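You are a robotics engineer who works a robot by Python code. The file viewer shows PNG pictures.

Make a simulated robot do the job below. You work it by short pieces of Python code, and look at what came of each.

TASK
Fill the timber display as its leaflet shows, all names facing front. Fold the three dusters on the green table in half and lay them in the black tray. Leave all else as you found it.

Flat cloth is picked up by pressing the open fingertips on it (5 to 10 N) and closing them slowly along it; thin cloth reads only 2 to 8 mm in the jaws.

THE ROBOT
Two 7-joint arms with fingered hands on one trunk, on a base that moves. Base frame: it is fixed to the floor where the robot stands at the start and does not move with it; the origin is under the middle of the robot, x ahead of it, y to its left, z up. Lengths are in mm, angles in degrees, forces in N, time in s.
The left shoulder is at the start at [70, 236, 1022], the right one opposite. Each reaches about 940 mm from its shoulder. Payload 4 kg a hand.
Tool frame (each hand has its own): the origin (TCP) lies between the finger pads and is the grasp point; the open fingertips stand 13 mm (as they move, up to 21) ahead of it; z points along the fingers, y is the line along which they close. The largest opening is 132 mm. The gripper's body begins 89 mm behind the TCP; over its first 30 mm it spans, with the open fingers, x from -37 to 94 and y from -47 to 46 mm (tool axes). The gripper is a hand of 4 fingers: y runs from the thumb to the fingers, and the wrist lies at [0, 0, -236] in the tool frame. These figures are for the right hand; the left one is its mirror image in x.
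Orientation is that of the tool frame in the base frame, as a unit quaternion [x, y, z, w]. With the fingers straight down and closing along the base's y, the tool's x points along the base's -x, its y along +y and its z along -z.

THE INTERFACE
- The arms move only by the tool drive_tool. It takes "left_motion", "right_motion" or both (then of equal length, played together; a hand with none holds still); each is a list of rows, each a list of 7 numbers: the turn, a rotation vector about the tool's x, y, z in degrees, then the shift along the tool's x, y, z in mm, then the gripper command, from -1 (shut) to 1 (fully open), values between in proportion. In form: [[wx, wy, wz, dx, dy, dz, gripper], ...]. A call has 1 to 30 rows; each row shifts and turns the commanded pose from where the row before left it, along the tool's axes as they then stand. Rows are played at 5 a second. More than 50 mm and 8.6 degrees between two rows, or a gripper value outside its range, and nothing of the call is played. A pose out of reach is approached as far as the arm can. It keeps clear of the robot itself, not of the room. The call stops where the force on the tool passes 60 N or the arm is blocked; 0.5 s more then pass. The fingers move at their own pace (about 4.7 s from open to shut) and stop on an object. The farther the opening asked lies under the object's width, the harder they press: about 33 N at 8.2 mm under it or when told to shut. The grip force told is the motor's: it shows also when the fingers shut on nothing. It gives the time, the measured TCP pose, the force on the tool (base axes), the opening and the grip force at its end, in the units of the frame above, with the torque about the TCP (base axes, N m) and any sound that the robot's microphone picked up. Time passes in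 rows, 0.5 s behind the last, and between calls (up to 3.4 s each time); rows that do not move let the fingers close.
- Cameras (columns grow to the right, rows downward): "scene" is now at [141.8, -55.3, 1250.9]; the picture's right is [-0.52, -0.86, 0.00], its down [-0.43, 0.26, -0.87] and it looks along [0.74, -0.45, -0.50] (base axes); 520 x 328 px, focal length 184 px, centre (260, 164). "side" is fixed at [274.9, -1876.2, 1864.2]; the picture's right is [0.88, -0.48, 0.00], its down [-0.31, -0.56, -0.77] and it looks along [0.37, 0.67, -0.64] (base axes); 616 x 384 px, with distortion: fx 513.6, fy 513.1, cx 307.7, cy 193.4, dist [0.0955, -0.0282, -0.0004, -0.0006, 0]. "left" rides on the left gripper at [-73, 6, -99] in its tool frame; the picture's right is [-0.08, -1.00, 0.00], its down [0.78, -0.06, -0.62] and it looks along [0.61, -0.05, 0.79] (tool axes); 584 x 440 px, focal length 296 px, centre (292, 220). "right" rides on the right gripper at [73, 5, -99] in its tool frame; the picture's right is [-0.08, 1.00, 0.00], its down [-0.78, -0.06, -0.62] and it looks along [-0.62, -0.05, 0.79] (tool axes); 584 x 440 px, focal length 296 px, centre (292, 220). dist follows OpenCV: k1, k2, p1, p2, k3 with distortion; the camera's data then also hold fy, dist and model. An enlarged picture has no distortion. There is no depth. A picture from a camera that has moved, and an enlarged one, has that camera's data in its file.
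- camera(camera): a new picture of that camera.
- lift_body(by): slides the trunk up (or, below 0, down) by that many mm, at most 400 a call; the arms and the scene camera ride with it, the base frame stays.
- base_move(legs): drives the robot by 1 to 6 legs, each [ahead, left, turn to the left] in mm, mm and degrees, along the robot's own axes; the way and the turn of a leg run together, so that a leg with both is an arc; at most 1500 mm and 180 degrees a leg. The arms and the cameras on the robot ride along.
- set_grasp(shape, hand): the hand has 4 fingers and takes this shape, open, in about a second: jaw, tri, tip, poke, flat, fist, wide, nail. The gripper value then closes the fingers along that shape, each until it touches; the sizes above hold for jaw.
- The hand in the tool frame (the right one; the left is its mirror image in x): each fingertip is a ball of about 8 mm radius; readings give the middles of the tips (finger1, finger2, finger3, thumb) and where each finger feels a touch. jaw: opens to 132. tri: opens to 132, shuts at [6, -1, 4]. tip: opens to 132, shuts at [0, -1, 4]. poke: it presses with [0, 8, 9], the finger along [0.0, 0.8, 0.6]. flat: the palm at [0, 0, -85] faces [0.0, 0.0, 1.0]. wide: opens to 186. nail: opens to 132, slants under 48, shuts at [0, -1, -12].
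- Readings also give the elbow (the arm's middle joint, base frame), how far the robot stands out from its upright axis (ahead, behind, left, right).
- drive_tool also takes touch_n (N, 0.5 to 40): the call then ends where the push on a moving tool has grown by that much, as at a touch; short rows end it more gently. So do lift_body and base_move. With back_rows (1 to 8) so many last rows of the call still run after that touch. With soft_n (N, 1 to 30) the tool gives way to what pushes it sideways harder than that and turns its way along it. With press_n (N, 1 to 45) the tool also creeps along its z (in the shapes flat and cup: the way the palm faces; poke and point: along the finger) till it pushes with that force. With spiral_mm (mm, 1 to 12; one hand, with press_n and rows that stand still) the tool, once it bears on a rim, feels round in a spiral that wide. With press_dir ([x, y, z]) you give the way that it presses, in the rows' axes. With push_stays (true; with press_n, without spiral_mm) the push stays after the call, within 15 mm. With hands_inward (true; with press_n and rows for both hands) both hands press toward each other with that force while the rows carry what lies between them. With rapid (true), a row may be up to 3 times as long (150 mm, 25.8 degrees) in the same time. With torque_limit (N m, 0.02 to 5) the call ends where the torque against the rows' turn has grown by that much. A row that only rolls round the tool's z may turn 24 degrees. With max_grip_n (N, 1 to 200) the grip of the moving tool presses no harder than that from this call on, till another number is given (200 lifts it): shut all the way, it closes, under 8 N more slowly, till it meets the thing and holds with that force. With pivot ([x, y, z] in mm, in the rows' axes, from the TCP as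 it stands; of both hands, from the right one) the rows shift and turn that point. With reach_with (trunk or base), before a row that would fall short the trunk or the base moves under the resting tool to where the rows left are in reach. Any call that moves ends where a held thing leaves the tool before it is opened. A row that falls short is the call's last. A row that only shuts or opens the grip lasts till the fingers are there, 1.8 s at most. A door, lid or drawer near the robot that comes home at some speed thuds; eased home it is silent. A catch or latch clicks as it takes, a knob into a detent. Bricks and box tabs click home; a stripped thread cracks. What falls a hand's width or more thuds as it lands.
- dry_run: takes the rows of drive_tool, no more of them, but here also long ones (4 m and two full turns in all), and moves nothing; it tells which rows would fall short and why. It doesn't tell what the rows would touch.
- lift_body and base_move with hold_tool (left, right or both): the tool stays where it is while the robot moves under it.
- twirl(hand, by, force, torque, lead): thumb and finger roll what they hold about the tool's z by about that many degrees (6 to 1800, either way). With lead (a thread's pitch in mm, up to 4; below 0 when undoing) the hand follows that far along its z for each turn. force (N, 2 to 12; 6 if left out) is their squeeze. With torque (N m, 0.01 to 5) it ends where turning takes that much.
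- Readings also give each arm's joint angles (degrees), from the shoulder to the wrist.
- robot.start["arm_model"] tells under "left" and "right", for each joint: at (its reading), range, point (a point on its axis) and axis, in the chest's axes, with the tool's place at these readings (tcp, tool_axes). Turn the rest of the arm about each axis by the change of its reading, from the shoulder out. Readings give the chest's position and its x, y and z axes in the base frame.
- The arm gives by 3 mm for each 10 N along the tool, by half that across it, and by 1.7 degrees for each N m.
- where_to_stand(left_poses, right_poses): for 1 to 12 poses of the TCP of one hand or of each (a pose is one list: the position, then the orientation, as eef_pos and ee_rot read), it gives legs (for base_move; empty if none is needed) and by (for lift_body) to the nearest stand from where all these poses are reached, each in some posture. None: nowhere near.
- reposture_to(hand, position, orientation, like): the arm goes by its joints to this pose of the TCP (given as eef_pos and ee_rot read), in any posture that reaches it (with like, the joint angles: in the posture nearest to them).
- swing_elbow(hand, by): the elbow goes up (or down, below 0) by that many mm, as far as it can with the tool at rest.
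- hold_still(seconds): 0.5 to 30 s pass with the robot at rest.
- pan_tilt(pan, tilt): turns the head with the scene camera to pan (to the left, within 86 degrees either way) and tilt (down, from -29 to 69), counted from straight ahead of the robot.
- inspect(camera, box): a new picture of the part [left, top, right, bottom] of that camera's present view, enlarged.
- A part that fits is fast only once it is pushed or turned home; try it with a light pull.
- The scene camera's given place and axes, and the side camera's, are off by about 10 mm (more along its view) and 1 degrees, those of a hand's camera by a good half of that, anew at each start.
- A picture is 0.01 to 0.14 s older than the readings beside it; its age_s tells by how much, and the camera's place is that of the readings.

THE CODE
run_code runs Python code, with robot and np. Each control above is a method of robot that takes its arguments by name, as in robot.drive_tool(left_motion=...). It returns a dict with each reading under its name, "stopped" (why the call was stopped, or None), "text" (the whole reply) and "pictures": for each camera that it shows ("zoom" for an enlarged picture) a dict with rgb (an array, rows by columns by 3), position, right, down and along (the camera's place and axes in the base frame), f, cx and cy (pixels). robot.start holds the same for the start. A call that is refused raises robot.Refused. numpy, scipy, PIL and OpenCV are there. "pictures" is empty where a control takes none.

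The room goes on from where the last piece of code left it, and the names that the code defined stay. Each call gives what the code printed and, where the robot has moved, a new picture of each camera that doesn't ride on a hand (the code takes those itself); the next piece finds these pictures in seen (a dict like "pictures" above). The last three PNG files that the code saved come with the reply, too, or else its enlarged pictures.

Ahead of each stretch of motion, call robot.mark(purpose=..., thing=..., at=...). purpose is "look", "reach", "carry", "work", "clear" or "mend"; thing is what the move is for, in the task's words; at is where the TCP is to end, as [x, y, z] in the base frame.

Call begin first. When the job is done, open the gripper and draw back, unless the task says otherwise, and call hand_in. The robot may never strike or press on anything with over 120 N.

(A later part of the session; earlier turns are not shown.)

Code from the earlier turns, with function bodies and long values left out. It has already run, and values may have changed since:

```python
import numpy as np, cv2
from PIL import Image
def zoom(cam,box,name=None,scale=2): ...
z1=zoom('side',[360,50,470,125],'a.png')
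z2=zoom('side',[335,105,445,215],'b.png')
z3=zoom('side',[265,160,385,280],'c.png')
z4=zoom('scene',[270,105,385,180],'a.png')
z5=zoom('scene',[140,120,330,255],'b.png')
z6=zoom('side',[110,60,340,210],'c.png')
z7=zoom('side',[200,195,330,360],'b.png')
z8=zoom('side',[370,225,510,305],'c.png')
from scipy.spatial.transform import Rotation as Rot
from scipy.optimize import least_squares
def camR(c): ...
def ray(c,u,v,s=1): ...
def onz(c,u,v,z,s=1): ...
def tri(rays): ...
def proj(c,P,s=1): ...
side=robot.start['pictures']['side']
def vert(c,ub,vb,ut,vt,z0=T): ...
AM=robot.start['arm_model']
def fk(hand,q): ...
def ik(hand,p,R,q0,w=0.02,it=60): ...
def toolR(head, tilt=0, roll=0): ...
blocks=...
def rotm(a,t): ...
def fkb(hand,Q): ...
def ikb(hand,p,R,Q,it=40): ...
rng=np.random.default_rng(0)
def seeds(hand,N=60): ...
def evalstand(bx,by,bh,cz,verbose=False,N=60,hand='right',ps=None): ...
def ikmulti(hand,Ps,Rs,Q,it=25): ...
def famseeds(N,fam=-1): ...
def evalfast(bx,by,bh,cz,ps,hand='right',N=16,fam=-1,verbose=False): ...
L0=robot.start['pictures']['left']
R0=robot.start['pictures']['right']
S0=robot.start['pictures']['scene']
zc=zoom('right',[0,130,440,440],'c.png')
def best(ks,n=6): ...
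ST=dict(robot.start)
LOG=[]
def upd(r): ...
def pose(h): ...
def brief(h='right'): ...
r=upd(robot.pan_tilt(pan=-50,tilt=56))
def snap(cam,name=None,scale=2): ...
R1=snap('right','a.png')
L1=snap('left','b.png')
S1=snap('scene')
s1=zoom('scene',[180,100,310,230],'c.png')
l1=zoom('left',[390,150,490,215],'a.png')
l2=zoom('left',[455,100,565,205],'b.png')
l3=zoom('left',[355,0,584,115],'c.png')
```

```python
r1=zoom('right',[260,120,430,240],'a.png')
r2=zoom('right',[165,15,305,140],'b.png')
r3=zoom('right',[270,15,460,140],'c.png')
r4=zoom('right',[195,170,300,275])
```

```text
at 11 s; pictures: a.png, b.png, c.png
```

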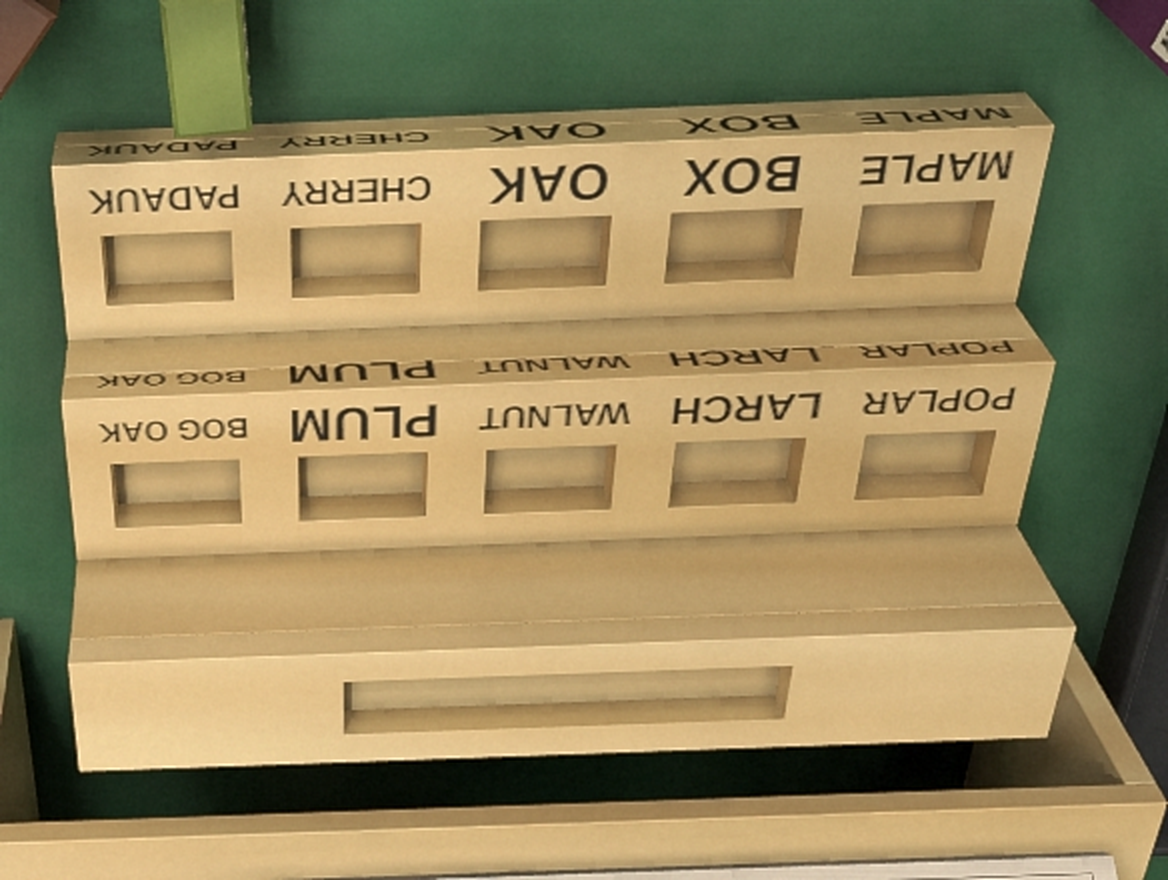

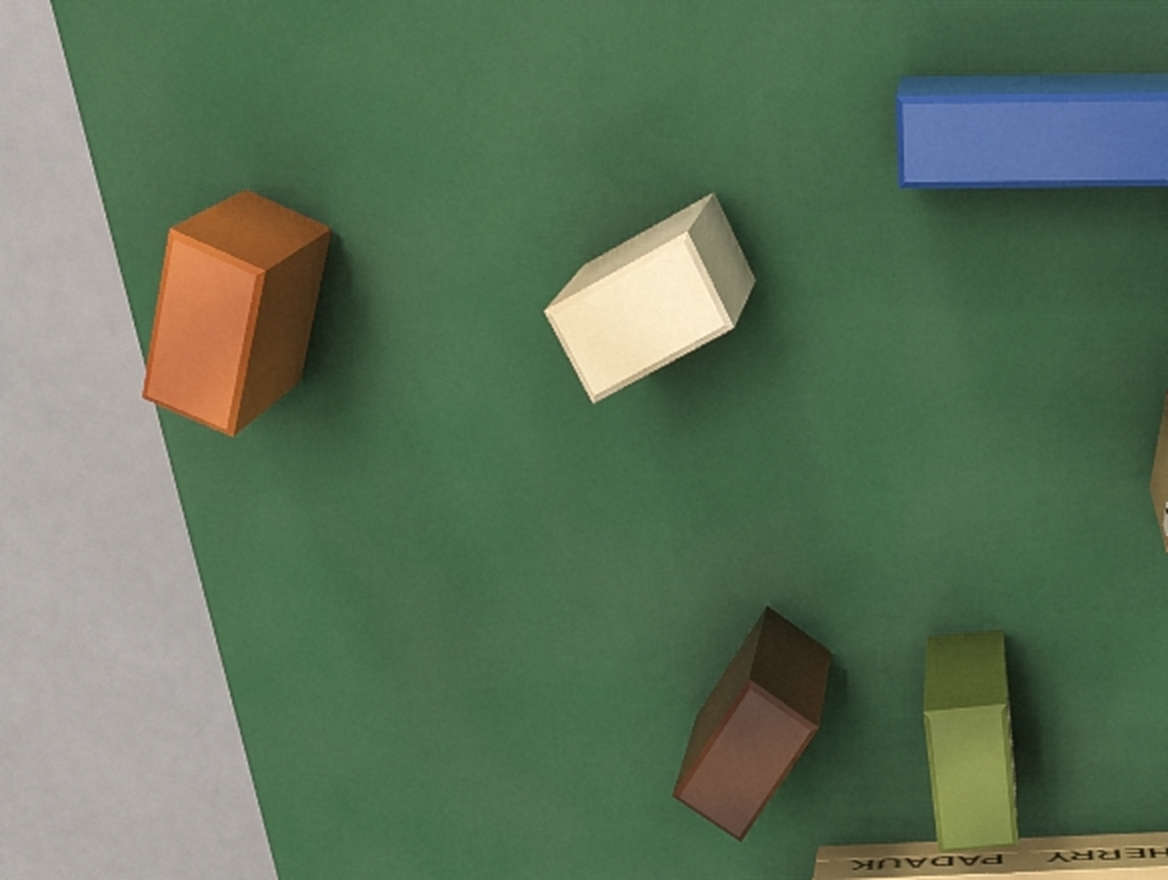

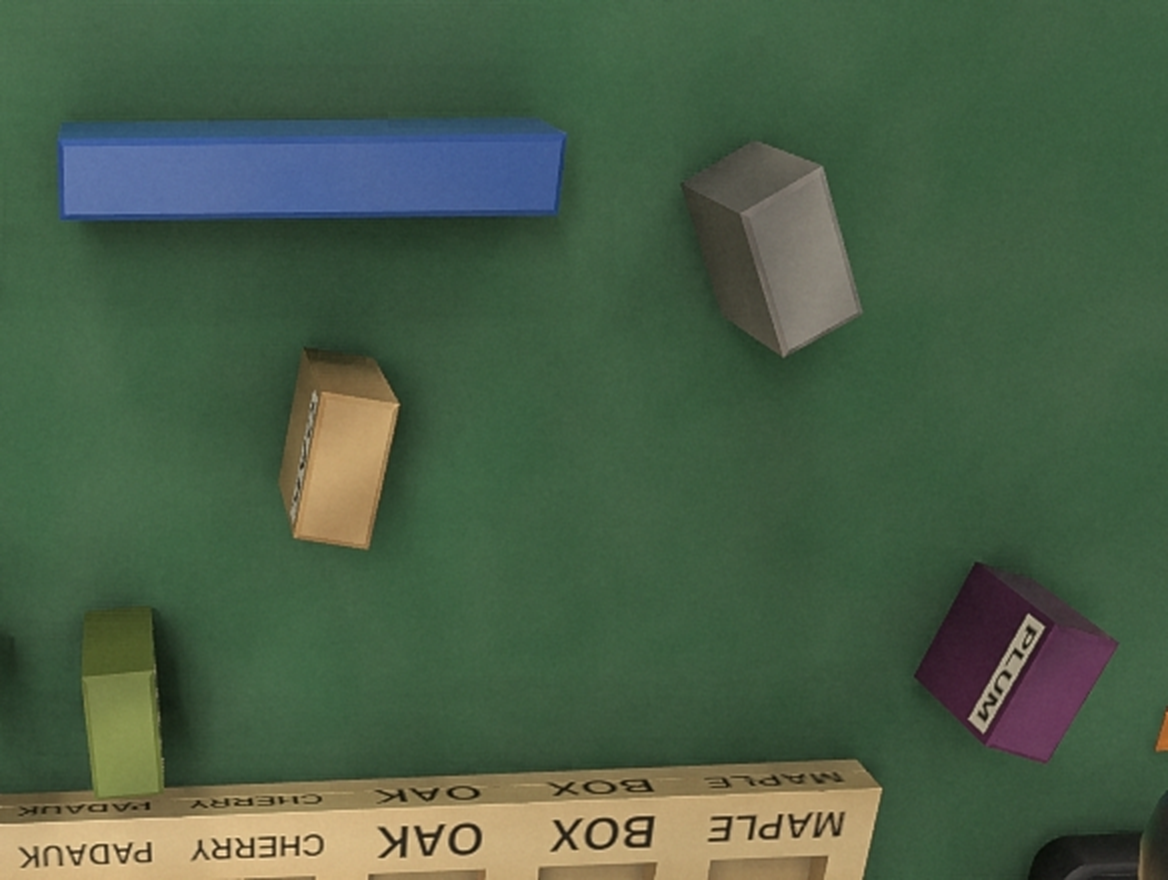

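```python
from scipy.spatial import ConvexHull
from scipy.ndimage import map_coordinates, gaussian_filter
PAR={};PRI={}
def par(k,v,s=None):
    PAR[k]=np.atleast_1d(np.array(v,float))
    if s is not None: PRI[k]=(PAR[k].copy(),np.ones(len(PAR[k]))*np.array(s,float))
par('c_side',[0]*6,[10,10,15,1,1,1]);par('c_scene',[0]*6,[10,10,15,1,1,1]);par('c_right',[0]*6,[6,6,6,.6,.6,.6]);par('c_left',[0]*6,[6,6,6,.6,.6,.6])
par('T',800);par('disp',[770,-895,-2])
par('dd',[360,69,69,49,28,75,142,42,47.5,26.5,70.5,161,23.5,25,14]) # L,d1,d2,d3,h1,h2,h3,pu,pw,pt,pitch,sl,sw,su,depth
par('bd',[45,25,76]);par('hd',[158,21,54]);par('ch',1.5,0.5)
for k,v in blocks.items():par(k,v)
par('hdr',[546,-946,-3])
def camc(c,P):
    # corrected camera; c['cam'] names the mount, c.get('ex') an extra per-posture error
    d=P['c_'+c['cam']].copy()
    if c.get('ex'): d=d+P[c['ex']]
    R=camR(c);U,_,Vt=np.linalg.svd(R);R=U@Vt
    R2=Rot.from_rotvec(np.radians(d[3:])).as_matrix()@R
    o=dict(c);o['position']=np.array(c['position'])+R.T@d[:3];o['right'],o['down'],o['along']=R2
    return o
def Rz(a):
    a=np.radians(a);return np.array([[np.cos(a),-np.sin(a),0],[np.sin(a),np.cos(a),0],[0,0,1]])
def dispw(P,X):
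    d=P['disp'];return np.atleast_2d(X)@Rz(d[2]).T+[d[0],d[1],P['T'][0]]
def pocket(P,row,i):
    L,d1,d2,d3,h1,h2,h3,pu,pw,pt,pitch,sl,sw,su,dep=P['dd']
    if row==2:return np.array([d1+d2+su,0,h3]),sw,sl
    return np.array([pu+row*d1,(2-i)*pitch,[h1,h2][row]]),pt,pw
def dispV(P):
    L,d1,d2,d3,h1,h2,h3=P['dd'][:7];V={}
    for s,n in((1,'L'),(-1,'R')):
        for k,(u,w) in {'b0':(0,0),'f1':(0,h1),'k1':(d1,h1),'f2':(d1,h2),'k2':(d1+d2,h2),'f3':(d1+d2,h3),'k3':(d1+d2+d3,h3),'b3':(d1+d2+d3,0)}.items():V[k+n]=[u,s*L/2,w]
    for row in range(3):
        for i in range(5 if row<2 else 1):
            c,a,b=pocket(P,row,i)
            for n,(su,sv) in {'FL':(-1,1),'FR':(-1,-1),'BL':(1,1),'BR':(1,-1)}.items():V['p%d%d%s'%(row,i,n)]=c+[su*a/2,sv*b/2,0]
    W=dispw(P,np.array(list(V.values()),float));return dict(zip(V,W))
DSEG=[(a+'L',a+'R') for a in('b0','f1','f2','f3','k3')]+[(a+n,b+n) for n in'LR' for a,b in(('b0','f1'),('f1','k1'),('k1','f2'),('f2','k2'),('k2','f3'),('f3','k3'),('k3','b3'))]
for row in range(3):
    for i in range(5 if row<2 else 1):
        p='p%d%d'%(row,i);DSEG+=[(p+a,p+b) for a,b in(('FL','FR'),('FR','BR'),('BR','BL'),('BL','FL'))]
def blockframe(P,k):
    v=P[k]
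    if len(v)==3:return np.array([v[0],v[1],P['T'][0]]),Rz(v[2])
    return v[:3],Rot.from_rotvec(np.radians([v[4],v[5],0])).as_matrix()@Rz(v[3])
def blockV(P,k):
    W,Tk,H=P['hd' if k.startswith('hdr') else 'bd'];c=P['ch'][0];o,R=blockframe(P,k)
    sg=np.array([[1,1],[1,-1],[-1,-1],[-1,1]])
    V=np.vstack([np.c_[sg*[Tk/2,W/2],[0]*4],np.c_[sg*[Tk/2,W/2],[H-c]*4],np.c_[sg*[Tk/2-c,W/2-c],[H]*4]])
    return dict(enumerate(V@R.T+o))
def verts(P,k): return dispV(P) if k=='disp' else blockV(P,k)
for c,n in [(x,'side') for x in(side,z1,z2,z3,z6,z7,z8)]+[(x,'scene') for x in(S0,S1,z4,z5,s1)]+[(x,'right') for x in(R0,R1,r1,r2,r3,r4,zc)]+[(x,'left') for x in(L0,L1,l1,l2,l3)]:c['cam']=n
PTS=[]
def addp(c,obj,d,s=2):
    for v,uv in d.items():PTS.append((c,obj,v,(np.array(uv,float)+.5)/s-.5))
addp(z3,'disp',{'f1L':(258,207),'f1R':(605,697),'b0R':(603,742),'f2L':(385,94),'f2R':(756,566),'f3R':(911,397),'k3R':(1012,358),'b3R':(977,598),'p04FL':(592,575),'p04BL':(645,559),'p04BR':(700,628),'p04FR':(646,648),'p00FL':(323,207),'p00BR':(415,247),'p14FL':(737,447),'p14BR':(848,499),'p20FL':(636,47),'p20BL':(681,35),'p20BR':(860,232),'p20FR':(812,248)})
addp(z4,'disp',{'f2L':(236,292),'f3L':(178,161),'k3L':(131,142),'f3R':(558,91),'f2R':(614,203),'b3L':(118,340)})
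addp(s1,'disp',{'f3L':(330,357),'k3L':(294,324),'k3R':(575,110),'f3R':(609,133),'f2R':(659,211),'f1R':(706,273),'f1L':(460,512),'f2L':(400,441)})
addp(r1,'disp',{'b0R':(57,132),'f1R':(52,166),'f1L':(1053,125),'b0L':(1023,92),'f2R':(62,400),'f2L':(1055,362),'f3R':(68,662),'k3R':(79,772),'f3L':(1075,627),'k3L':(1048,736),'p20FR':(344,682),'p20BL':(784,716),'p04FR':(102,236),'p00BL':(980,269)})
addp(l3,'disp',{'f1L':(56,443),'f1R':(835,542),'f2L':(128,275),'f2R':(1008,398),'f3L':(245,65),'p20FL':(561,60),'p20FR':(1033,130),'p20BR':(1083,41),'p10FL':(193,199),'p14BR':(1063,231)})
addp(zc,'disp',{'b0L':(604,692)})
EDG=[]
def solve(free,PTS=[],EDG=[],extra=None,verbose=True,fs=1.0):
    free=list(free);sz=[len(PAR[k]) for k in free];x0=np.concatenate([PAR[k] for k in free])
    def unp(x):
        P=dict(PAR);i=0
        for k,n in zip(free,sz):P[k]=x[i:i+n];i+=n
        return P
    def f(x):
        P=unp(x);cc={};vv={};out=[]
        def C(c):
            if id(c) not in cc:cc[id(c)]=camc(c,P)
            return cc[id(c)]
        def V(o):
            if o not in vv:vv[o]=verts(P,o)
            return vv[o]
        for c,o,v,uv in PTS:out.append((proj(C(c),V(o)[v])[0]-uv)/1.0)
        for c,o,A,B,uv,w in EDG:
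            vs=V(o);ks=list(vs);pp=dict(zip(ks,proj(C(c),np.array([vs[k] for k in ks]))))
            a=np.array([pp[k] for k in A]);b=np.array([pp[k] for k in B]);d=b-a;d/=np.linalg.norm(d,axis=1,keepdims=True)
            out.append(w*(d[:,0]*(uv-a)[:,1]-d[:,1]*(uv-a)[:,0]))
        nd=sum(len(o) for o in out)
        for k in free:
            if k in PRI:out.append((P[k]-PRI[k][0])/PRI[k][1])
        if extra:out.append(extra(P))
        out.append((x-x0)*1e-3)
        f.nd=nd;return np.concatenate(out)
    f(x0);nd=f.nd
    def rho(z):
        r=np.vstack([z,np.ones_like(z),np.zeros_like(z)]);t=1+z[:nd]
        r[0,:nd]=np.log(t);r[1,:nd]=1/t;r[2,:nd]=-1/t**2;return r
    s=least_squares(f,x0,loss=rho if EDG else 'linear',f_scale=fs,max_nfev=40)
    PAR.update({k:v.copy() for k,v in unp(s.x).items() if k in free});e=f(s.x)[:nd]
    if verbose:print('n',nd,'rms %.2f med %.2f'%(e.std(),np.median(np.abs(e))))
    return s
s=solve(['c_side','c_scene','c_right','c_left','T','disp','dd'],PTS)
for k in ['c_side','c_scene','c_right','c_left','T','disp','dd']:print(k,np.round(PAR[k],2).tolist())
```

```text
n 118 rms 0.48 med 0.26
c_side [2.06, -4.36, -8.58, 0.2, -0.34, 0.4]
c_scene [-4.87, -1.15, -7.46, -0.43, -1.12, -0.25]
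c_right [-2.62, 5.58, 0.68, 0.02, -0.2, -0.07]
c_left [1.22, -2.08, 4.94, -0.84, 0.01, -0.26]
T [800.34]
disp [777.19, -907.73, -1.83]
dd [359.63, 70.41, 69.78, 49.88, 30.85, 76.96, 144.09, 41.53, 47.66, 27.13, 70.05, 161.19, 23.73, 24.93, 14.0]
at 11 s; pictures: none, as the robot has not moved
```

```python
def CC(c):return camc(c,PAR)
T=PAR['T'][0]
init={'box':(z8,(782,356),(892,447),1),'padauk':(z8,(508,645),(631,594),-1),'bog':(z8,(113,535),(134,656),1),'cherry':(z7,(660,731),(752,732),1),'maple':(z7,(565,526),(626,570),-1),
'walnut':(z7,(763,443),(843,454),-1),'oak':(z7,(544,325),(619,311),1),'larch':(z7,(395,207),(446,171),-1),'plum':(z3,(94,263),(185,253),1),'poplar':(z7,(741,370),(808,340),-1),'hdr':(z7,(391,279),(481,465),-1)}
for k,(c,a,b,s) in init.items():
    A,B=onz(CC(c),*a,T,2),onz(CC(c),*b,T,2);d=(B-A)[:2];d/=np.linalg.norm(d);n=np.array([d[1],-d[0]])
    m=(A+B)[:2]/2-n*(10.5 if k=='hdr' else 12.5);PAR[k]=np.array([m[0],m[1],np.degrees(np.arctan2(*(s*n)[::-1]))%360]);print(k,PAR[k])
ALLB=list(blocks)+['hdr']
def boxes(P,names,skip=None):
    B=[]
    for k in names:
        if k==skip:continue
        if k=='disp':continue
        W,Tk,H=P['hd' if k.startswith('hdr') else 'bd'];o,R=blockframe(P,k);B.append((o,R,np.array([-Tk/2,-W/2,0]),np.array([Tk/2,W/2,H])))
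    L,d1,d2,d3,h1,h2,h3=P['dd'][:7];o=dispw(P,[0,0,0])[0];R=Rz(P['disp'][2]);e=.4
    for u,h in((0,h1),(d1,h2),(d1+d2,h3)):B.append((o,R,np.array([u+e,-L/2+e,0]),np.array([d1+d2+d3-e,L/2-e,h-e])))
    return B
def hidden(cpos,X,B,pad=0):
    h=np.zeros(len(X),bool)
    for o,R,lo,hi in B:
        a=(X-o)@R;d=(cpos-o)@R-a;d=np.where(np.abs(d)<1e-9,1e-9,d)
        t1=(lo-pad-a)/d;t2=(hi+pad-a)/d;tn=np.minimum(t1,t2).max(1);tf=np.maximum(t1,t2).min(1)
        h|=(tn<tf)&(tf>0)&(tn<1)
    return h
def segsof(c,k,P):
    V=verts(P,k);cp=camc(c,P)
    if k=='disp':return V,DSEG
    X=np.array([V[i] for i in range(12)]);uv=proj(cp,X);hv=ConvexHull(uv).vertices
    S=[(int(hv[i]),int(hv[(i+1)%len(hv)])) for i in range(len(hv))]
    o,R=blockframe(P,k);q=(cp['position']-o)@R;W,Tk,H=P['hd' if k.startswith('hdr') else 'bd']
    if abs(q[0])>Tk/2+10 and abs(q[1])>W/2+10:
        i={(1,1):0,(1,-1):1,(-1,-1):2,(-1,1):3}[(int(np.sign(q[0])),int(np.sign(q[1])))];S.append((i,i+4))
    return V,S
def prep(c):
    if 'g' not in c:
        im=np.sqrt(c['rgb'].astype(float))*16;c['g']=[gaussian_filter(im[...,i],0.8) for i in range(3)]
    return c['g']
def findedges(c,k,rad=4,names=None,step=5,thr=2.0,mask=None,w=1.0,segs=None):
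    g=prep(c);cp=CC(c);V,S=segsof(c,k,PAR);B=boxes(PAR,names if names is not None else ALLB,k);Hh,Ww=g[0].shape
    if segs is not None:S=[s for s in S if segs(s)]
    A_,B_,U=[],[],[];ts=np.arange(-rad,rad+.01,.25)
    for a,b in S:
        if min((V[a]-cp['position'])@cp['along'],(V[b]-cp['position'])@cp['along'])<10:continue
        pa,pb=proj(cp,[V[a],V[b]]);l=np.linalg.norm(pb-pa)
        if l<12:continue
        n=int(min(25,max(2,l/step)));f=np.linspace(4/l,1-4/l,n);X=V[a]+f[:,None]*(V[b]-V[a]);uv=proj(cp,X)
        ok=~hidden(cp['position'],X,B)&(uv[:,0]>rad+2)&(uv[:,0]<Ww-rad-3)&(uv[:,1]>rad+2)&(uv[:,1]<Hh-rad-3)
        if mask is not None:ok&=~mask(cp,X,uv)
        d=(pb-pa)/l;nr=np.array([-d[1],d[0]])
        for p in uv[ok]:
            Q=p+ts[:,None,None]*nr+np.array([-2,-1,0,1,2])[None,:,None]*d
            pr=np.stack([map_coordinates(gi,[Q[...,1],Q[...,0]],order=1).mean(1) for gi in g],1)
            m=gaussian_filter(np.linalg.norm(np.gradient(pr,.25,axis=0),axis=1),2,mode='nearest');i=m.argmax()
            if i<2 or i>len(m)-3 or m[i]<thr:continue
            o=.5*(m[i-1]-m[i+1])/(m[i-1]-2*m[i]+m[i+1]-1e-9)
            A_.append(a);B_.append(b);U.append(p+(ts[i]+.25*o)*nr)
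    return [(c,k,A_,B_,np.array(U),w)] if U else []
def overlay(c,ks,name,E=None,s=2):
    im=cv2.resize(c['rgb'],None,fx=s,fy=s,interpolation=cv2.INTER_CUBIC).copy();cp=CC(c)
    for k in ks:
        V,S=segsof(c,k,PAR)
        for a,b in S:
            if min((V[a]-cp['position'])@cp['along'],(V[b]-cp['position'])@cp['along'])<10:continue
            pa,pb=proj(cp,[V[a],V[b]],s)
            if max(np.abs(pa).max(),np.abs(pb).max())<1e4:cv2.line(im,tuple((pa*16).astype(int)),tuple((pb*16).astype(int)),(255,0,255) if k=='disp' else (0,255,255),1,cv2.LINE_AA,4)
    for e in (E or []):
        if e[0] is c:
            for u in e[4]:cv2.circle(im,tuple((((u+.5)*s-.5)*16).astype(int)),16,(255,0,0),-1,cv2.LINE_AA,4)
    if name:Image.fromarray(im).save(name)
    return im
pics0=[z3,z7,z8,z4,s1,r1,r2,r3,r4,l1,l2,l3]
for rad in (7,4,2.5):
    EDG=[e for c in pics0 for k in ALLB+['disp'] for e in findedges(c,k,rad,step=9,w=.6)]
    s=solve(ALLB+['bd','hd']+(['c_side','c_scene','c_right','c_left','T','disp','dd','ch'] if rad<7 else []),PTS,EDG,fs=.5 if rad<7 else 1.5)
for k in PAR:print(k,np.round(PAR[k],2).tolist())
overlay(z7,ALLB+['disp'],'a.png',EDG);overlay(r3,ALLB+['disp'],'b.png',EDG);overlay(r4,ALLB+['disp'],'c.png',EDG);
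```

```text
box [ 1146.4 -1243.3   185.3]
padauk [ 1004.8 -1260.3    87. ]
bog [  903.6 -1207.4   152.4]
cherry [  579.6 -1234.    240.7]
maple [  583.9 -1110.     21.5]
walnut [  712.  -1098.3    51.6]
oak [ 638.9 -946.2  255.9]
larch [ 588.2 -798.8  110.3]
plum [ 732.2 -690.7  251.4]
poplar [  722.8 -1026.3    92.3]
hdr [ 554.4 -954.   357.2]
n 3600 rms 0.87 med 0.26
n 3687 rms 0.39 med 0.09
n 3704 rms 0.21 med 0.08
c_side [3.35, -4.38, -7.16, 0.12, -0.3, 0.4]
c_scene [-4.72, -2.16, -9.68, -0.37, -1.03, -0.18]
c_right [-2.33, 3.54, -0.01, 0.28, -0.3, -0.08]
c_left [-0.76, -1.16, 5.18, -0.99, -0.06, -0.32]
T [802.17]
disp [777.89, -906.16, -1.83]
dd [360.3, 70.11, 70.02, 50.56, 30.35, 76.39, 143.76, 42.07, 48.09, 28.05, 70.04, 161.94, 24.11, 24.97, 14.0]
bd [45.96, 26.08, 78.4]
hd [159.78, 22.01, 56.54]
ch [1.5]
bog [904.33, -1206.63, 152.67]
plum [733.25, -689.85, 249.98]
walnut [712.56, -1097.6, 49.74]
larch [588.18, -800.87, 114.93]
poplar [723.54, -1026.23, 91.19]
padauk [1004.48, -1257.89, 87.48]
cherry [580.69, -1232.53, 242.59]
oak [638.98, -945.03, 257.56]
box [1147.22, -1241.68, 185.43]
maple [585.63, -1109.32, 20.83]
hdr [555.96, -953.92, 356.41]
at 11 s; pictures: a.png, b.png, c.png
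```

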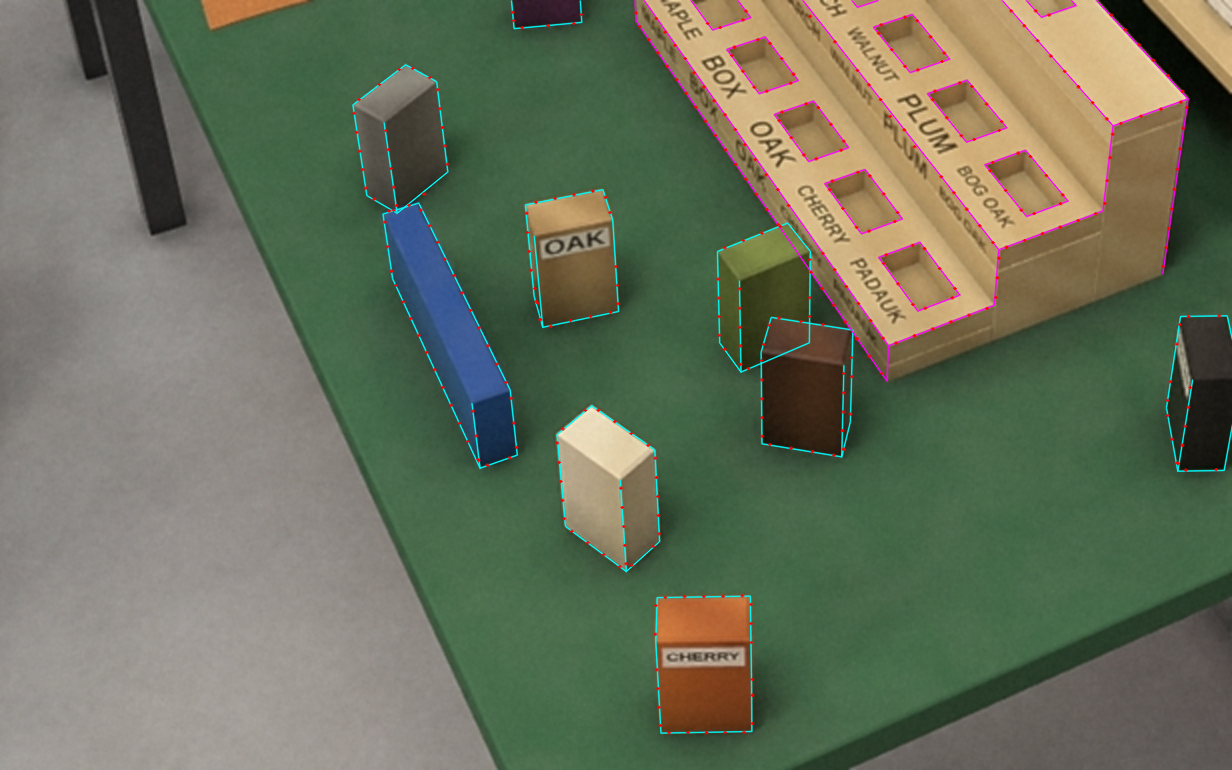

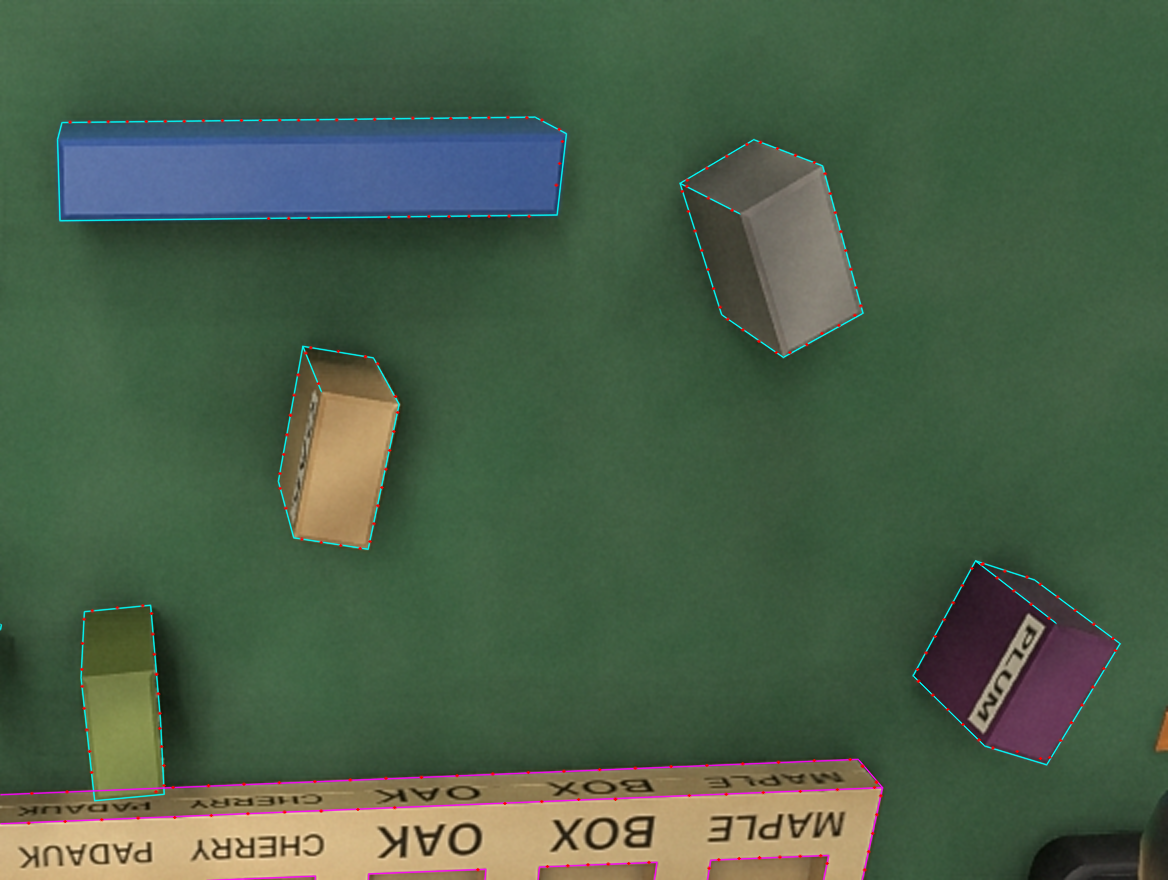

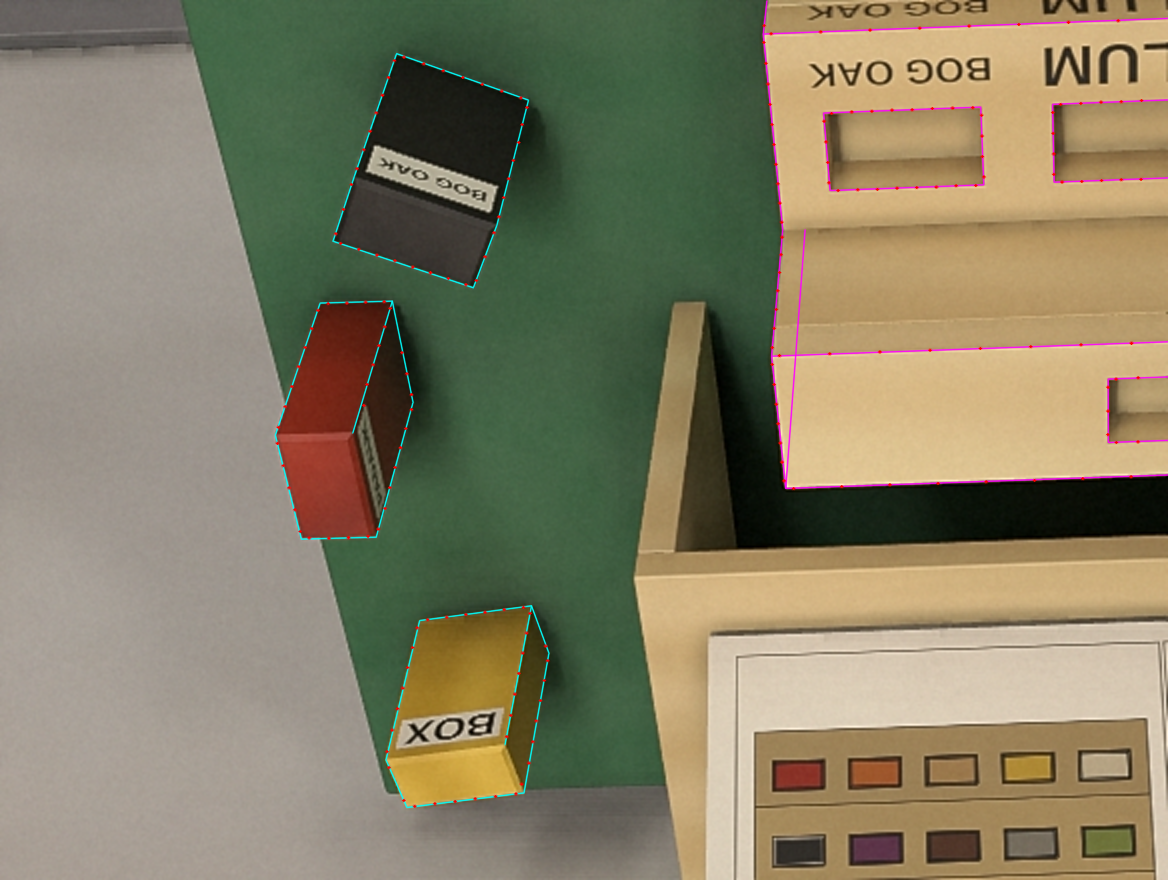

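```python
def p6(h,near=180):
    p,R=pose(h)
    # R = R0(head)*Ry(-tilt)*Rx(roll)
    head=np.degrees(np.arctan2(R[1,0],R[0,0]));head+=360*round((near-head)/360)
    M=toolR(head).T@R;tilt=np.degrees(np.arctan2(M[2,0],M[0,0]));M2=toolR(head,tilt).T@R;roll=np.degrees(np.arctan2(M2[2,1],M2[1,1]))
    return np.r_[p,head,tilt,roll]
GW={'left':132.,'right':132.};HEAD={'left':180.,'right':180.}
def gcmd(w):return float(np.clip(2*w/132-1,-1,1))
def seglen(a,b,v,wv):
    ang=np.sqrt(((b[3:6]-a[3:6])**2).sum())
    return max(np.linalg.norm(b[:3]-a[:3])/v,ang/wv)
def plan(starts,wpss,vs,smooth=2.0,wv=8.0,nrows=None):
    # wpss: per hand a list of [x,y,z,head,tilt,roll,width]; vs: mm per row on each leg
    Ws=[np.vstack([s]+[np.array(w,float) for w in wps]) for s,wps in zip(starts,wpss)]
    n=len(Ws[0])-1;vs=np.ones(n)*np.array(vs,float)
    d=[max(max(seglen(W[i],W[i+1],vs[i],wv*min(1,vs[i]/15)) for W in Ws),1e-3) for i in range(n)]
    t=np.r_[0,np.cumsum(d)];tot=t[-1]+smooth;N=nrows or max(1,int(np.ceil(tot)))
    tt=np.arange(N+1)/N*tot;off=np.linspace(-smooth,0,21)
    return [np.stack([np.interp(tt[:,None]+off,t,W[:,j]).mean(1) for j in range(7)],1) for W in Ws]
def torows(X):
    rows=[]
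    for a,b in zip(X[:-1],X[1:]):
        Ra,Rb=toolR(*a[3:6]),toolR(*b[3:6])
        rows.append([*map(float,np.degrees(Rot.from_matrix(Ra.T@Rb).as_rotvec())),*map(float,Ra.T@(b[:3]-a[:3])),gcmd(b[6])])
    return rows
def cur(h):
    c=p6(h,HEAD[h]);return np.r_[c,GW[h]]
def go(h,wps,vs=40,smooth=2.0,dry=False,quiet=False,wv=8.0,hold=0,gnow=False,**kw):
    hs=[h] if isinstance(h,str) else list(h);wpss=[wps] if isinstance(h,str) else wps
    Xs=plan([cur(x) for x in hs],wpss,vs,smooth,wv)
    if gnow:
        for X in Xs:X[1:,6]=X[-1,6]
    if hold:Xs=[np.vstack([X]+[X[-1]]*hold) for X in Xs]
    rows=[torows(X) for X in Xs];N=len(rows[0])
    if dry:
        if N>30:
            Xs=[X[np.unique(np.linspace(0,N,31).round().astype(int))] for X in Xs];rows=[torows(X) for X in Xs]
        r=robot.dry_run(**{x+'_motion':rw for x,rw in zip(hs,rows)});print(N,'rows;',r['text']);return Xs
    nc=int(np.ceil(N/30));cut=np.linspace(0,N,nc+1).round().astype(int)
    for i,j in zip(cut[:-1],cut[1:]):
        r=upd(robot.drive_tool(**{x+'_motion':rw[i:j] for x,rw in zip(hs,rows)},**kw))
        for x,X in zip(hs,Xs):GW[x]=X[j,6];HEAD[x]=X[j,3]
        if r['stopped']:break
    if not quiet:
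        for x,X in zip(hs,Xs):
            c=p6(x,HEAD[x]);print(x,'t',ST['time_s'],'rows',N,'stop:',r['stopped'],'| at',c,'err',c-X[-1,:6],'F',ST[x+'_ft_force'],'w',ST[x+'_grip_width'],'gf',ST[x+'_gripper_force'],'q',np.round(ST[x+'_joint angles']))
        for k in r:
            if 'sound' in k or 'touch' in k or 'heard' in k:print('  ',k,r[k])
    return r
def stand():
    c=np.array(ST['chest position']);A=np.array(ST['chest axes']);return c[0],c[1],np.degrees(np.arctan2(A[0,1],A[0,0])),c[2]
def chk(ps,hand='right',N=60,st=None):
    return evalfast(*(st or stand()),{k:(np.array(v[:3],float),toolR(*v[3:6])) for k,v in ps.items()},hand=hand,N=N,verbose=True)
chk({'h266':[556,-954,849,266.4,0,0],'h86':[556,-954,849,86.4,0,0],'h266up':[556,-954,930,266.4,0,0],'h86up':[556,-954,930,86.4,0,0],'s88':[943,-911,978,88,0,0],'s268':[943,-911,978,268,0,0],'s88up':[943,-911,1020,88,0,0],'s268up':[943,-911,1020,268,0,0]})
go('left',[[700,-300,1300,225,0,0,132],[650,-170,1120,270,0,0,132]],dry=True)
print(vert(CC(z3),497,107,500,81,z0=PAR['T'][0]+76.4-14), onz(CC(z3),500,81,PAR['T'][0]+76.4,2))
```

```text
h266 [  47.8   92.6 -115.5  116.7  -24.5  -22.7  -77.2] 27 [  457.4 -1071.1  1405.1]
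h86 [  51.9   92.7 -119.5  116.7  -24.7  -22.8  102.7] 27 [  456.3 -1071.1  1404.7]
h266up [  79.4  110.1 -126.8  127.9  -48.2  -23.3  -78.4] 16 [  359.6 -1058.3  1422.3]
h86up [  84.7  111.6 -130.1  127.8  -50.8  -23.9  100.8] 16 [  350.  -1055.3  1412.8]
s88 [  95.    50.1 -125.6   77.8  -59.5    9.7  121.7] 21 [ 699.5 -971.2 1426.7]
s268 [  94.5   50.3 -124.6   77.6  -60.     9.3  -58.7] 22 [ 698.8 -971.9 1424.9]
s88up [ 101.3   51.4 -127.1   81.2  -63.1   11.2  122.5] 20 [ 691.8 -977.  1451.5]
s268up [ 100.2   51.8 -125.2   80.9  -64.2   10.5  -58.1] 20 [ 690.7 -978.4 1447.8]
17 rows; left hand would fall short: row 11, 12, 13, 14, 15, 16 (row 11: joint 4 at its end (1 is at the shoulder); short by 35.0 mm and 7.0 degrees; the last pose is in reach with the trunk moved by -250.0 mm; with reach_with the robot looks for a place from which the rows are in reach)
left fingertips at the last pose, as now bent (base frame): [[574.0, -146.0, 1116.0], [574.0, -169.0, 1116.0], [574.0, -192.0, 1116.0], [724.0, -169.0, 1117.0]]
(array([ 906.4, -748.5,  864.6]), array([ 907.6, -749.2,  880.8])) [ 909.  -746.6  878.6]
at 11 s; pictures: scene, side
```

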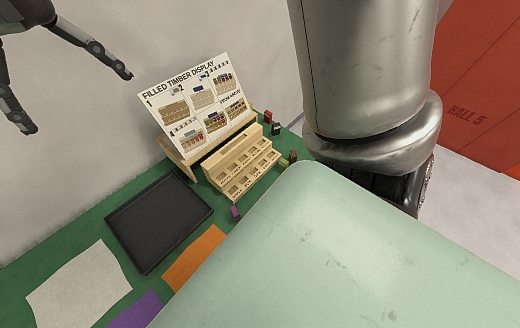

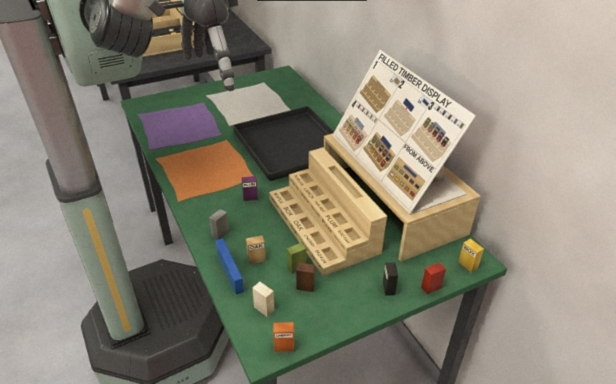

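```python
chk({'h':[558,-954,975,266.4,0,0]})
go('left',[[810,-130,1090,270,0,0,132]],dry=True)
```

```text
h [ 100.8  122.1 -127.4  132.7  -72.4  -23.   -77.1] 11 [  299.9 -1031.4  1373.6]
16 rows; every row is in reach
left fingertips at the last pose, as now bent (base frame): [[733.0, -105.0, 1086.0], [733.0, -128.0, 1086.0], [733.0, -151.0, 1086.0], [883.0, -128.0, 1087.0]]
at 11 s; pictures: scene, side
```

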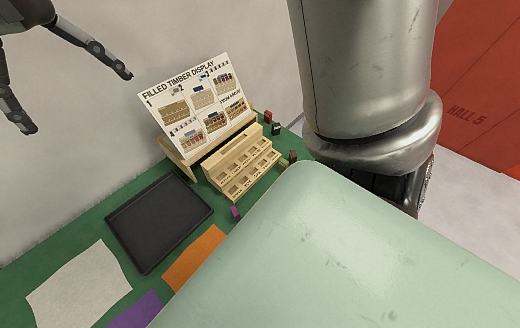

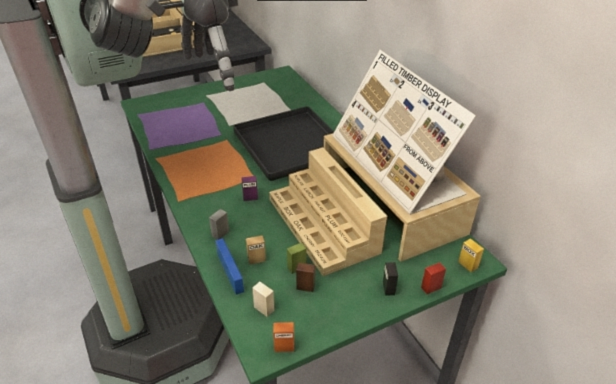

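```python
robot.mark(purpose='clear',thing='left hand out of the way of the timber display, ready over the dusters',at=[810,-130,1090])
go('left',[[810,-130,1090,270,0,0,132]])
bx,by,bh,cz=stand();o=np.array([bx,by,cz]);Rb=Rz(bh)
Q,ok,mg,el=ikb('right',Rb.T@(np.array([560,-958,950])-o),Rb.T@toolR(266.4),seeds('right',200))
idx=np.where(ok)[0];idx=idx[np.argsort(Q[idx,0])]
q0=np.array(ST['right_joint angles'])
for i in idx[::max(1,len(idx)//20)]:
    QQ=q0+np.linspace(0,1,21)[:,None]*(Q[i]-q0);P,RR,pts,_=fkb('right',QQ);P=P@Rb.T+o
    d=(P[-1]-P[0])/np.linalg.norm(P[-1]-P[0])
    print(Q[i].round(),round(mg[i]),(Rb@el[i]+o).round(),'dev',np.linalg.norm(np.cross(P-P[0],d),axis=1).max().round(),'minz',P[:,2].min().round())
```

```text
left t 15.0 rows 16 stop: None | at [ 807.3 -128.8 1091.4  270.     0.     0. ] err [-2.7  1.2  1.4  0.   0.   0. ] F [0.0, 0.0, -0.2] w 131.7 gf 0.0 q [ 122.   64. -133.  121.  -71.    4.  -38.]
[-66. 142. -43. 130.  27. -17. -55.] 0 [ 704. -948. 1509.] dev 486.0 minz 950.0
[-66. 142. -43. 130.  27. -17. -55.] 0 [ 704. -948. 1509.] dev 486.0 minz 950.0
[-63.  51.  44. 127. -81. -28. -83.] 3 [  286. -1004.  1310.] dev 382.0 minz 950.0
[-61.  49.  43. 127. -83. -29. -84.] 1 [ 283. -998. 1300.] dev 384.0 minz 950.0
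[-60.  48.  43. 127. -84. -29. -84.] 0 [ 283. -996. 1296.] dev 384.0 minz 950.0
[-38. 122. -45. 131.  -2. -16. -63.] 13 [  577. -1025.  1540.] dev 505.0 minz 950.0
[ -31.    4.   35.  129.   55. -115.  102.] 0 [ 300. -764. 1114.] dev 302.0 minz 950.0
[ -21.   -9.   49.  130.   28. -112.  109.] 3 [ 348. -693. 1092.] dev 311.0 minz 950.0
[ -12.  -16.   61.  131.    7. -111.  115.] 4 [ 399. -653. 1085.] dev 318.0 minz 950.0
[   3.  -21.   79.  130.  -20. -112.  124.] 2 [ 480. -625. 1089.] dev 328.0 minz 950.0
[ 13. 108. -75. 130. -29. -18. -71.] 14 [  446. -1059.  1504.] dev 546.0 minz 950.0
[  25.  -19.  103.  129.  -55. -115.  133.] 0 [ 591. -635. 1114.] dev 336.0 minz 950.0
[ 32. 108. -89. 130. -35. -18. -73.] 14 [  418. -1061.  1488.] dev 555.0 minz 950.0
[  49.  108. -101.  130.  -41.  -19.  -74.] 14 [  393. -1060.  1470.] dev 559.0 minz 950.0
[  61.  109. -110.  130.  -45.  -20.  -76.] 14 [  376. -1058.  1456.] dev 560.0 minz 950.0
[ 71.   5. 115. 127.  84. -29. -41.] 0 [ 774. -778. 1297.] dev 131.0 minz 950.0
[ 71.   6. 116. 127.  83. -29. -41.] 1 [ 776. -781. 1301.] dev 131.0 minz 950.0
[  75.  111. -119.  129.  -51.  -21.  -77.] 15 [  355. -1054.  1436.] dev 554.0 minz 950.0
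[ 90.  17. 128. 129.  59. -23. -46.] 15 [ 779. -846. 1405.] dev 111.0 minz 950.0
[ 102.  121. -133.  128.  -67.  -25.  -81.] 14 [  307. -1032.  1369.] dev 532.0 minz 950.0
[154.  63. 130. 131. -11. -16. -66.] 13 [  534. -1041.  1535.] dev 95.0 minz 950.0
at 15 s; pictures: scene, side
```

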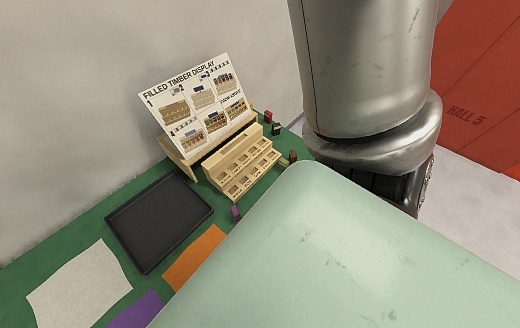

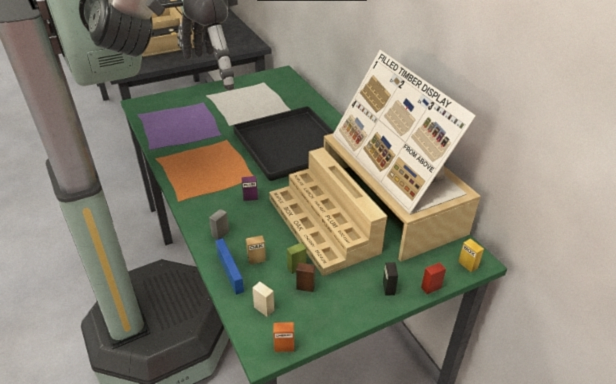

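```python
def famseeds(N,fam=-1):
    if fam<0: lo=np.array([40,-10,-140,40,-70,-50,-100]);hi=np.array([130,80,-70,130,-20,50,160])
    else: lo=np.array([60,-10,60,40,-40,-50,-150]);hi=np.array([165,80,140,130,70,50,160])
    return lo+(hi-lo)*rng.random((N,7))
poses={k:(np.array([*PAR[k][:2],872.]),toolR(PAR[k][2],15 if i<5 else 0)) for i,k in enumerate(blocks)}
poses.update({'hdr':(np.array([556,-954,849.]),toolR(266)),'slot':(np.array([943,-911,978.]),toolR(88)),'uR':(np.array([885,-1050,935.]),toolR(178,15)),'uL':(np.array([894,-770,935.]),toolR(178,15)),'lR':(np.array([815,-1047,888.]),toolR(178)),'lL':(np.array([824,-767,888.]),toolR(178))})
evalfast(*stand(),poses,N=200,fam=1,verbose=True);print()
evalfast(*stand(),poses,N=200,fam=-1,verbose=True);
```

```text
bog [  32.1   28.8   47.2   39.2    0.   -67.5 -116.2] 37 [ 630.5 -906.6 1186.8]
plum [ 88.8 -23.  147.  116.3  51.6 -29.2  21.4] -1 [ 779.5 -597.7 1390.6]
walnut [  71.9    6.5  117.1   83.5   51.8   -5.1 -138.1] 30 [ 775.8 -785.  1304.2]
larch [142.6 142.  147.  130.7  65.  -80.1 -40.5] 0 [ 304.8 -922.  1181.4]
poplar [  35.8  -14.1   72.9   96.4   75.3  -46.2 -151.8] 9 [ 663.8 -663.5 1149.9]
padauk [ 74.8  36.7 147.   24.9  42.1  43.8 157.9] -1 [ 708.4 -939.4 1328.2]
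cherry [ 10.1  27.2  66.4  61.7  53.2 -91.2  85.5] 24 [ 520.9 -904.4 1134.6]
oak [ 74.1  -1.5 125.9 112.4  61.4 -27.9  -5.9] 21 [ 784.4 -734.  1310.9]
box [ 75.9  31.9 147.   10.4  15.5  69.4  55.7] -1 [ 727.1 -916.  1328.7]
maple [  72.2   28.3  126.2   90.4   62.5  -15.6 -140.3] 21 [ 730.1 -905.4 1316.9]
hdr [ 64.5   4.8 128.7 113.1  66.  -37.1 -24.3] 18 [ 757.3 -771.8 1258. ]
slot [  90.6   -8.1  117.7   76.4   63.3    7.  -157.4] 15 [ 802.3 -696.4 1413.2]
uR [ 86.1  10.4 121.6  79.6  58.8 -13.3  91. ] 25 [ 790.2 -806.5 1384.8]
uL [  14.   -14.3   37.4  101.3  -82.6 -101.3  -43.7] 1 [ 561.3 -652.3 1098.1]
lR [ 80.   10.7 121.9  75.5  58.7  -2.2  94. ] 25 [ 783.7 -808.5 1349.5]
lL [ 95.5 -21.8 145.7 103.9  36.5  -6.  106. ] 1 [ 783.7 -605.2 1429.7]

bog [  64.3   55.7 -117.2   31.8  -31.8   23.7   26.3] 30 [ 647.6 -990.  1316.1]
plum [ 28.7  59.5 -67.6 116.3 -54.4 -31.  -35.1] 28 [  564.1 -1004.1  1253.1]
walnut [  73.5   74.5 -119.2   82.5  -56.4   -8.5  141.1] 28 [  566.9 -1046.7  1375.4]
larch [  44.    60.7 -105.6  130.4  -70.2  -63.2  134.8] 14 [  587.1 -1007.6  1277. ]
poplar [  68.2   77.6 -114.   100.3  -51.   -25.9  109.8] 33 [  547.3 -1052.6  1374.2]
padauk [  43.5   49.4 -131.4    2.    40.8   69.9 -172. ] -1 [ 609.5 -967.8 1232.9]
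cherry [  2.6  90.6 -65.4  67.6 -29.4  20.5 -73. ] 55 [  471.3 -1067.6  1399.6]
oak [ 21.1  88.2 -72.6 114.2 -41.8 -20.2 -60.6] 30 [  480.6 -1066.1  1389. ]
box [  77.8   35.6 -147.    24.9  -24.3   48.8   17.4] -1 [ 736.  -906.7 1336.6]
maple [  74.4   99.  -128.4   94.4  -36.4   -1.1  153.5] 19 [  422.8 -1067.2  1412.9]
hdr [  51.8   92.8 -119.3  116.3  -24.7  -22.3  -77.2] 28 [  455.4 -1068.3  1405.4]
slot [  93.8   50.6 -123.5   77.1  -60.6    9.   120.4] 23 [ 697.4 -970.3 1422.7]
uR [  74.7   76.1 -106.6   82.6  -43.6   -2.1    9.3] 40 [  562.9 -1049.3  1385.6]
uL [  81.5   53.2 -114.3  106.   -51.3  -24.7   49.7] 33 [ 682.8 -979.6 1377.3]
lR [  75.1   70.6 -114.4   77.2  -51.5    3.2   11.2] 32 [  591.1 -1037.3  1375. ]
lL [  79.3   48.9 -118.4  101.8  -55.3  -13.8   52.8] 29 [ 698.4 -961.9 1363. ]
at 15 s; pictures: none, as the robot has not moved
```

```python
rg=np.array(AM['right']['range'])
def pathdev(qa,QB,n=13):
    f=np.linspace(0,1,n);qa=np.broadcast_to(qa,QB.shape);QQ=(qa[:,None]+f[None,:,None]*(QB-qa)[:,None]).reshape(-1,7)
    P,RR,pts,_=fkb('right',QQ);P=(P@Rb.T+o).reshape(len(QB),n,3);el=(pts[:,3]@Rb.T+o).reshape(len(QB),n,3)
    d=P[:,-1]-P[:,0];L=np.linalg.norm(d,axis=1,keepdims=True);d/=L
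    t=np.clip(np.einsum('nkj,nj->nk',P-P[:,:1],d),0,L)
    dev=np.linalg.norm(P-P[:,:1]-t[...,None]*d[:,None],axis=2).max(1)
    sink=np.minimum(P[:,0,2],P[:,-1,2])-P[:,:,2].min(1)
    return dev,sink,P,el,np.linalg.norm(np.diff(P,axis=1),axis=2).sum(1),RR.reshape(len(QB),n,3,3)[:,-1]
qT=np.array([50,100,-105,125,-38,-20,-74.])
N=40000
QV=np.c_[rng.uniform(-60,150,N),rng.uniform(-20,120,N),rng.uniform(-120,60,N),rng.uniform(5,140,N),rng.uniform(-80,80,N),rng.uniform(-100,100,N),np.full(N,-15.)]
d1,s1_,P1,e1,L1_,Rv=pathdev(q0,QV);d2,s2_,P2,e2,L2_,_=pathdev(qT,QV)
zmin=np.minimum(P1[...,2].min(1),P2[:,1:,2].min(1))
okk=(d1<170)&(d2<170)&(s1_<35)&(s2_<35)
print(okk.sum())
for i in np.where(okk)[0][np.argsort((L1_+L2_)[okk])][:15]:
    print(QV[i].round(),P1[i,-1].round(),'z',(Rb@Rv[i])[:,2].round(1),d1[i].round(),d2[i].round(),(L1_+L2_)[i].round(),zmin[i].round(),e1[i,-1].round())
```

```text
0
at 15 s; pictures: none, as the robot has not moved
```

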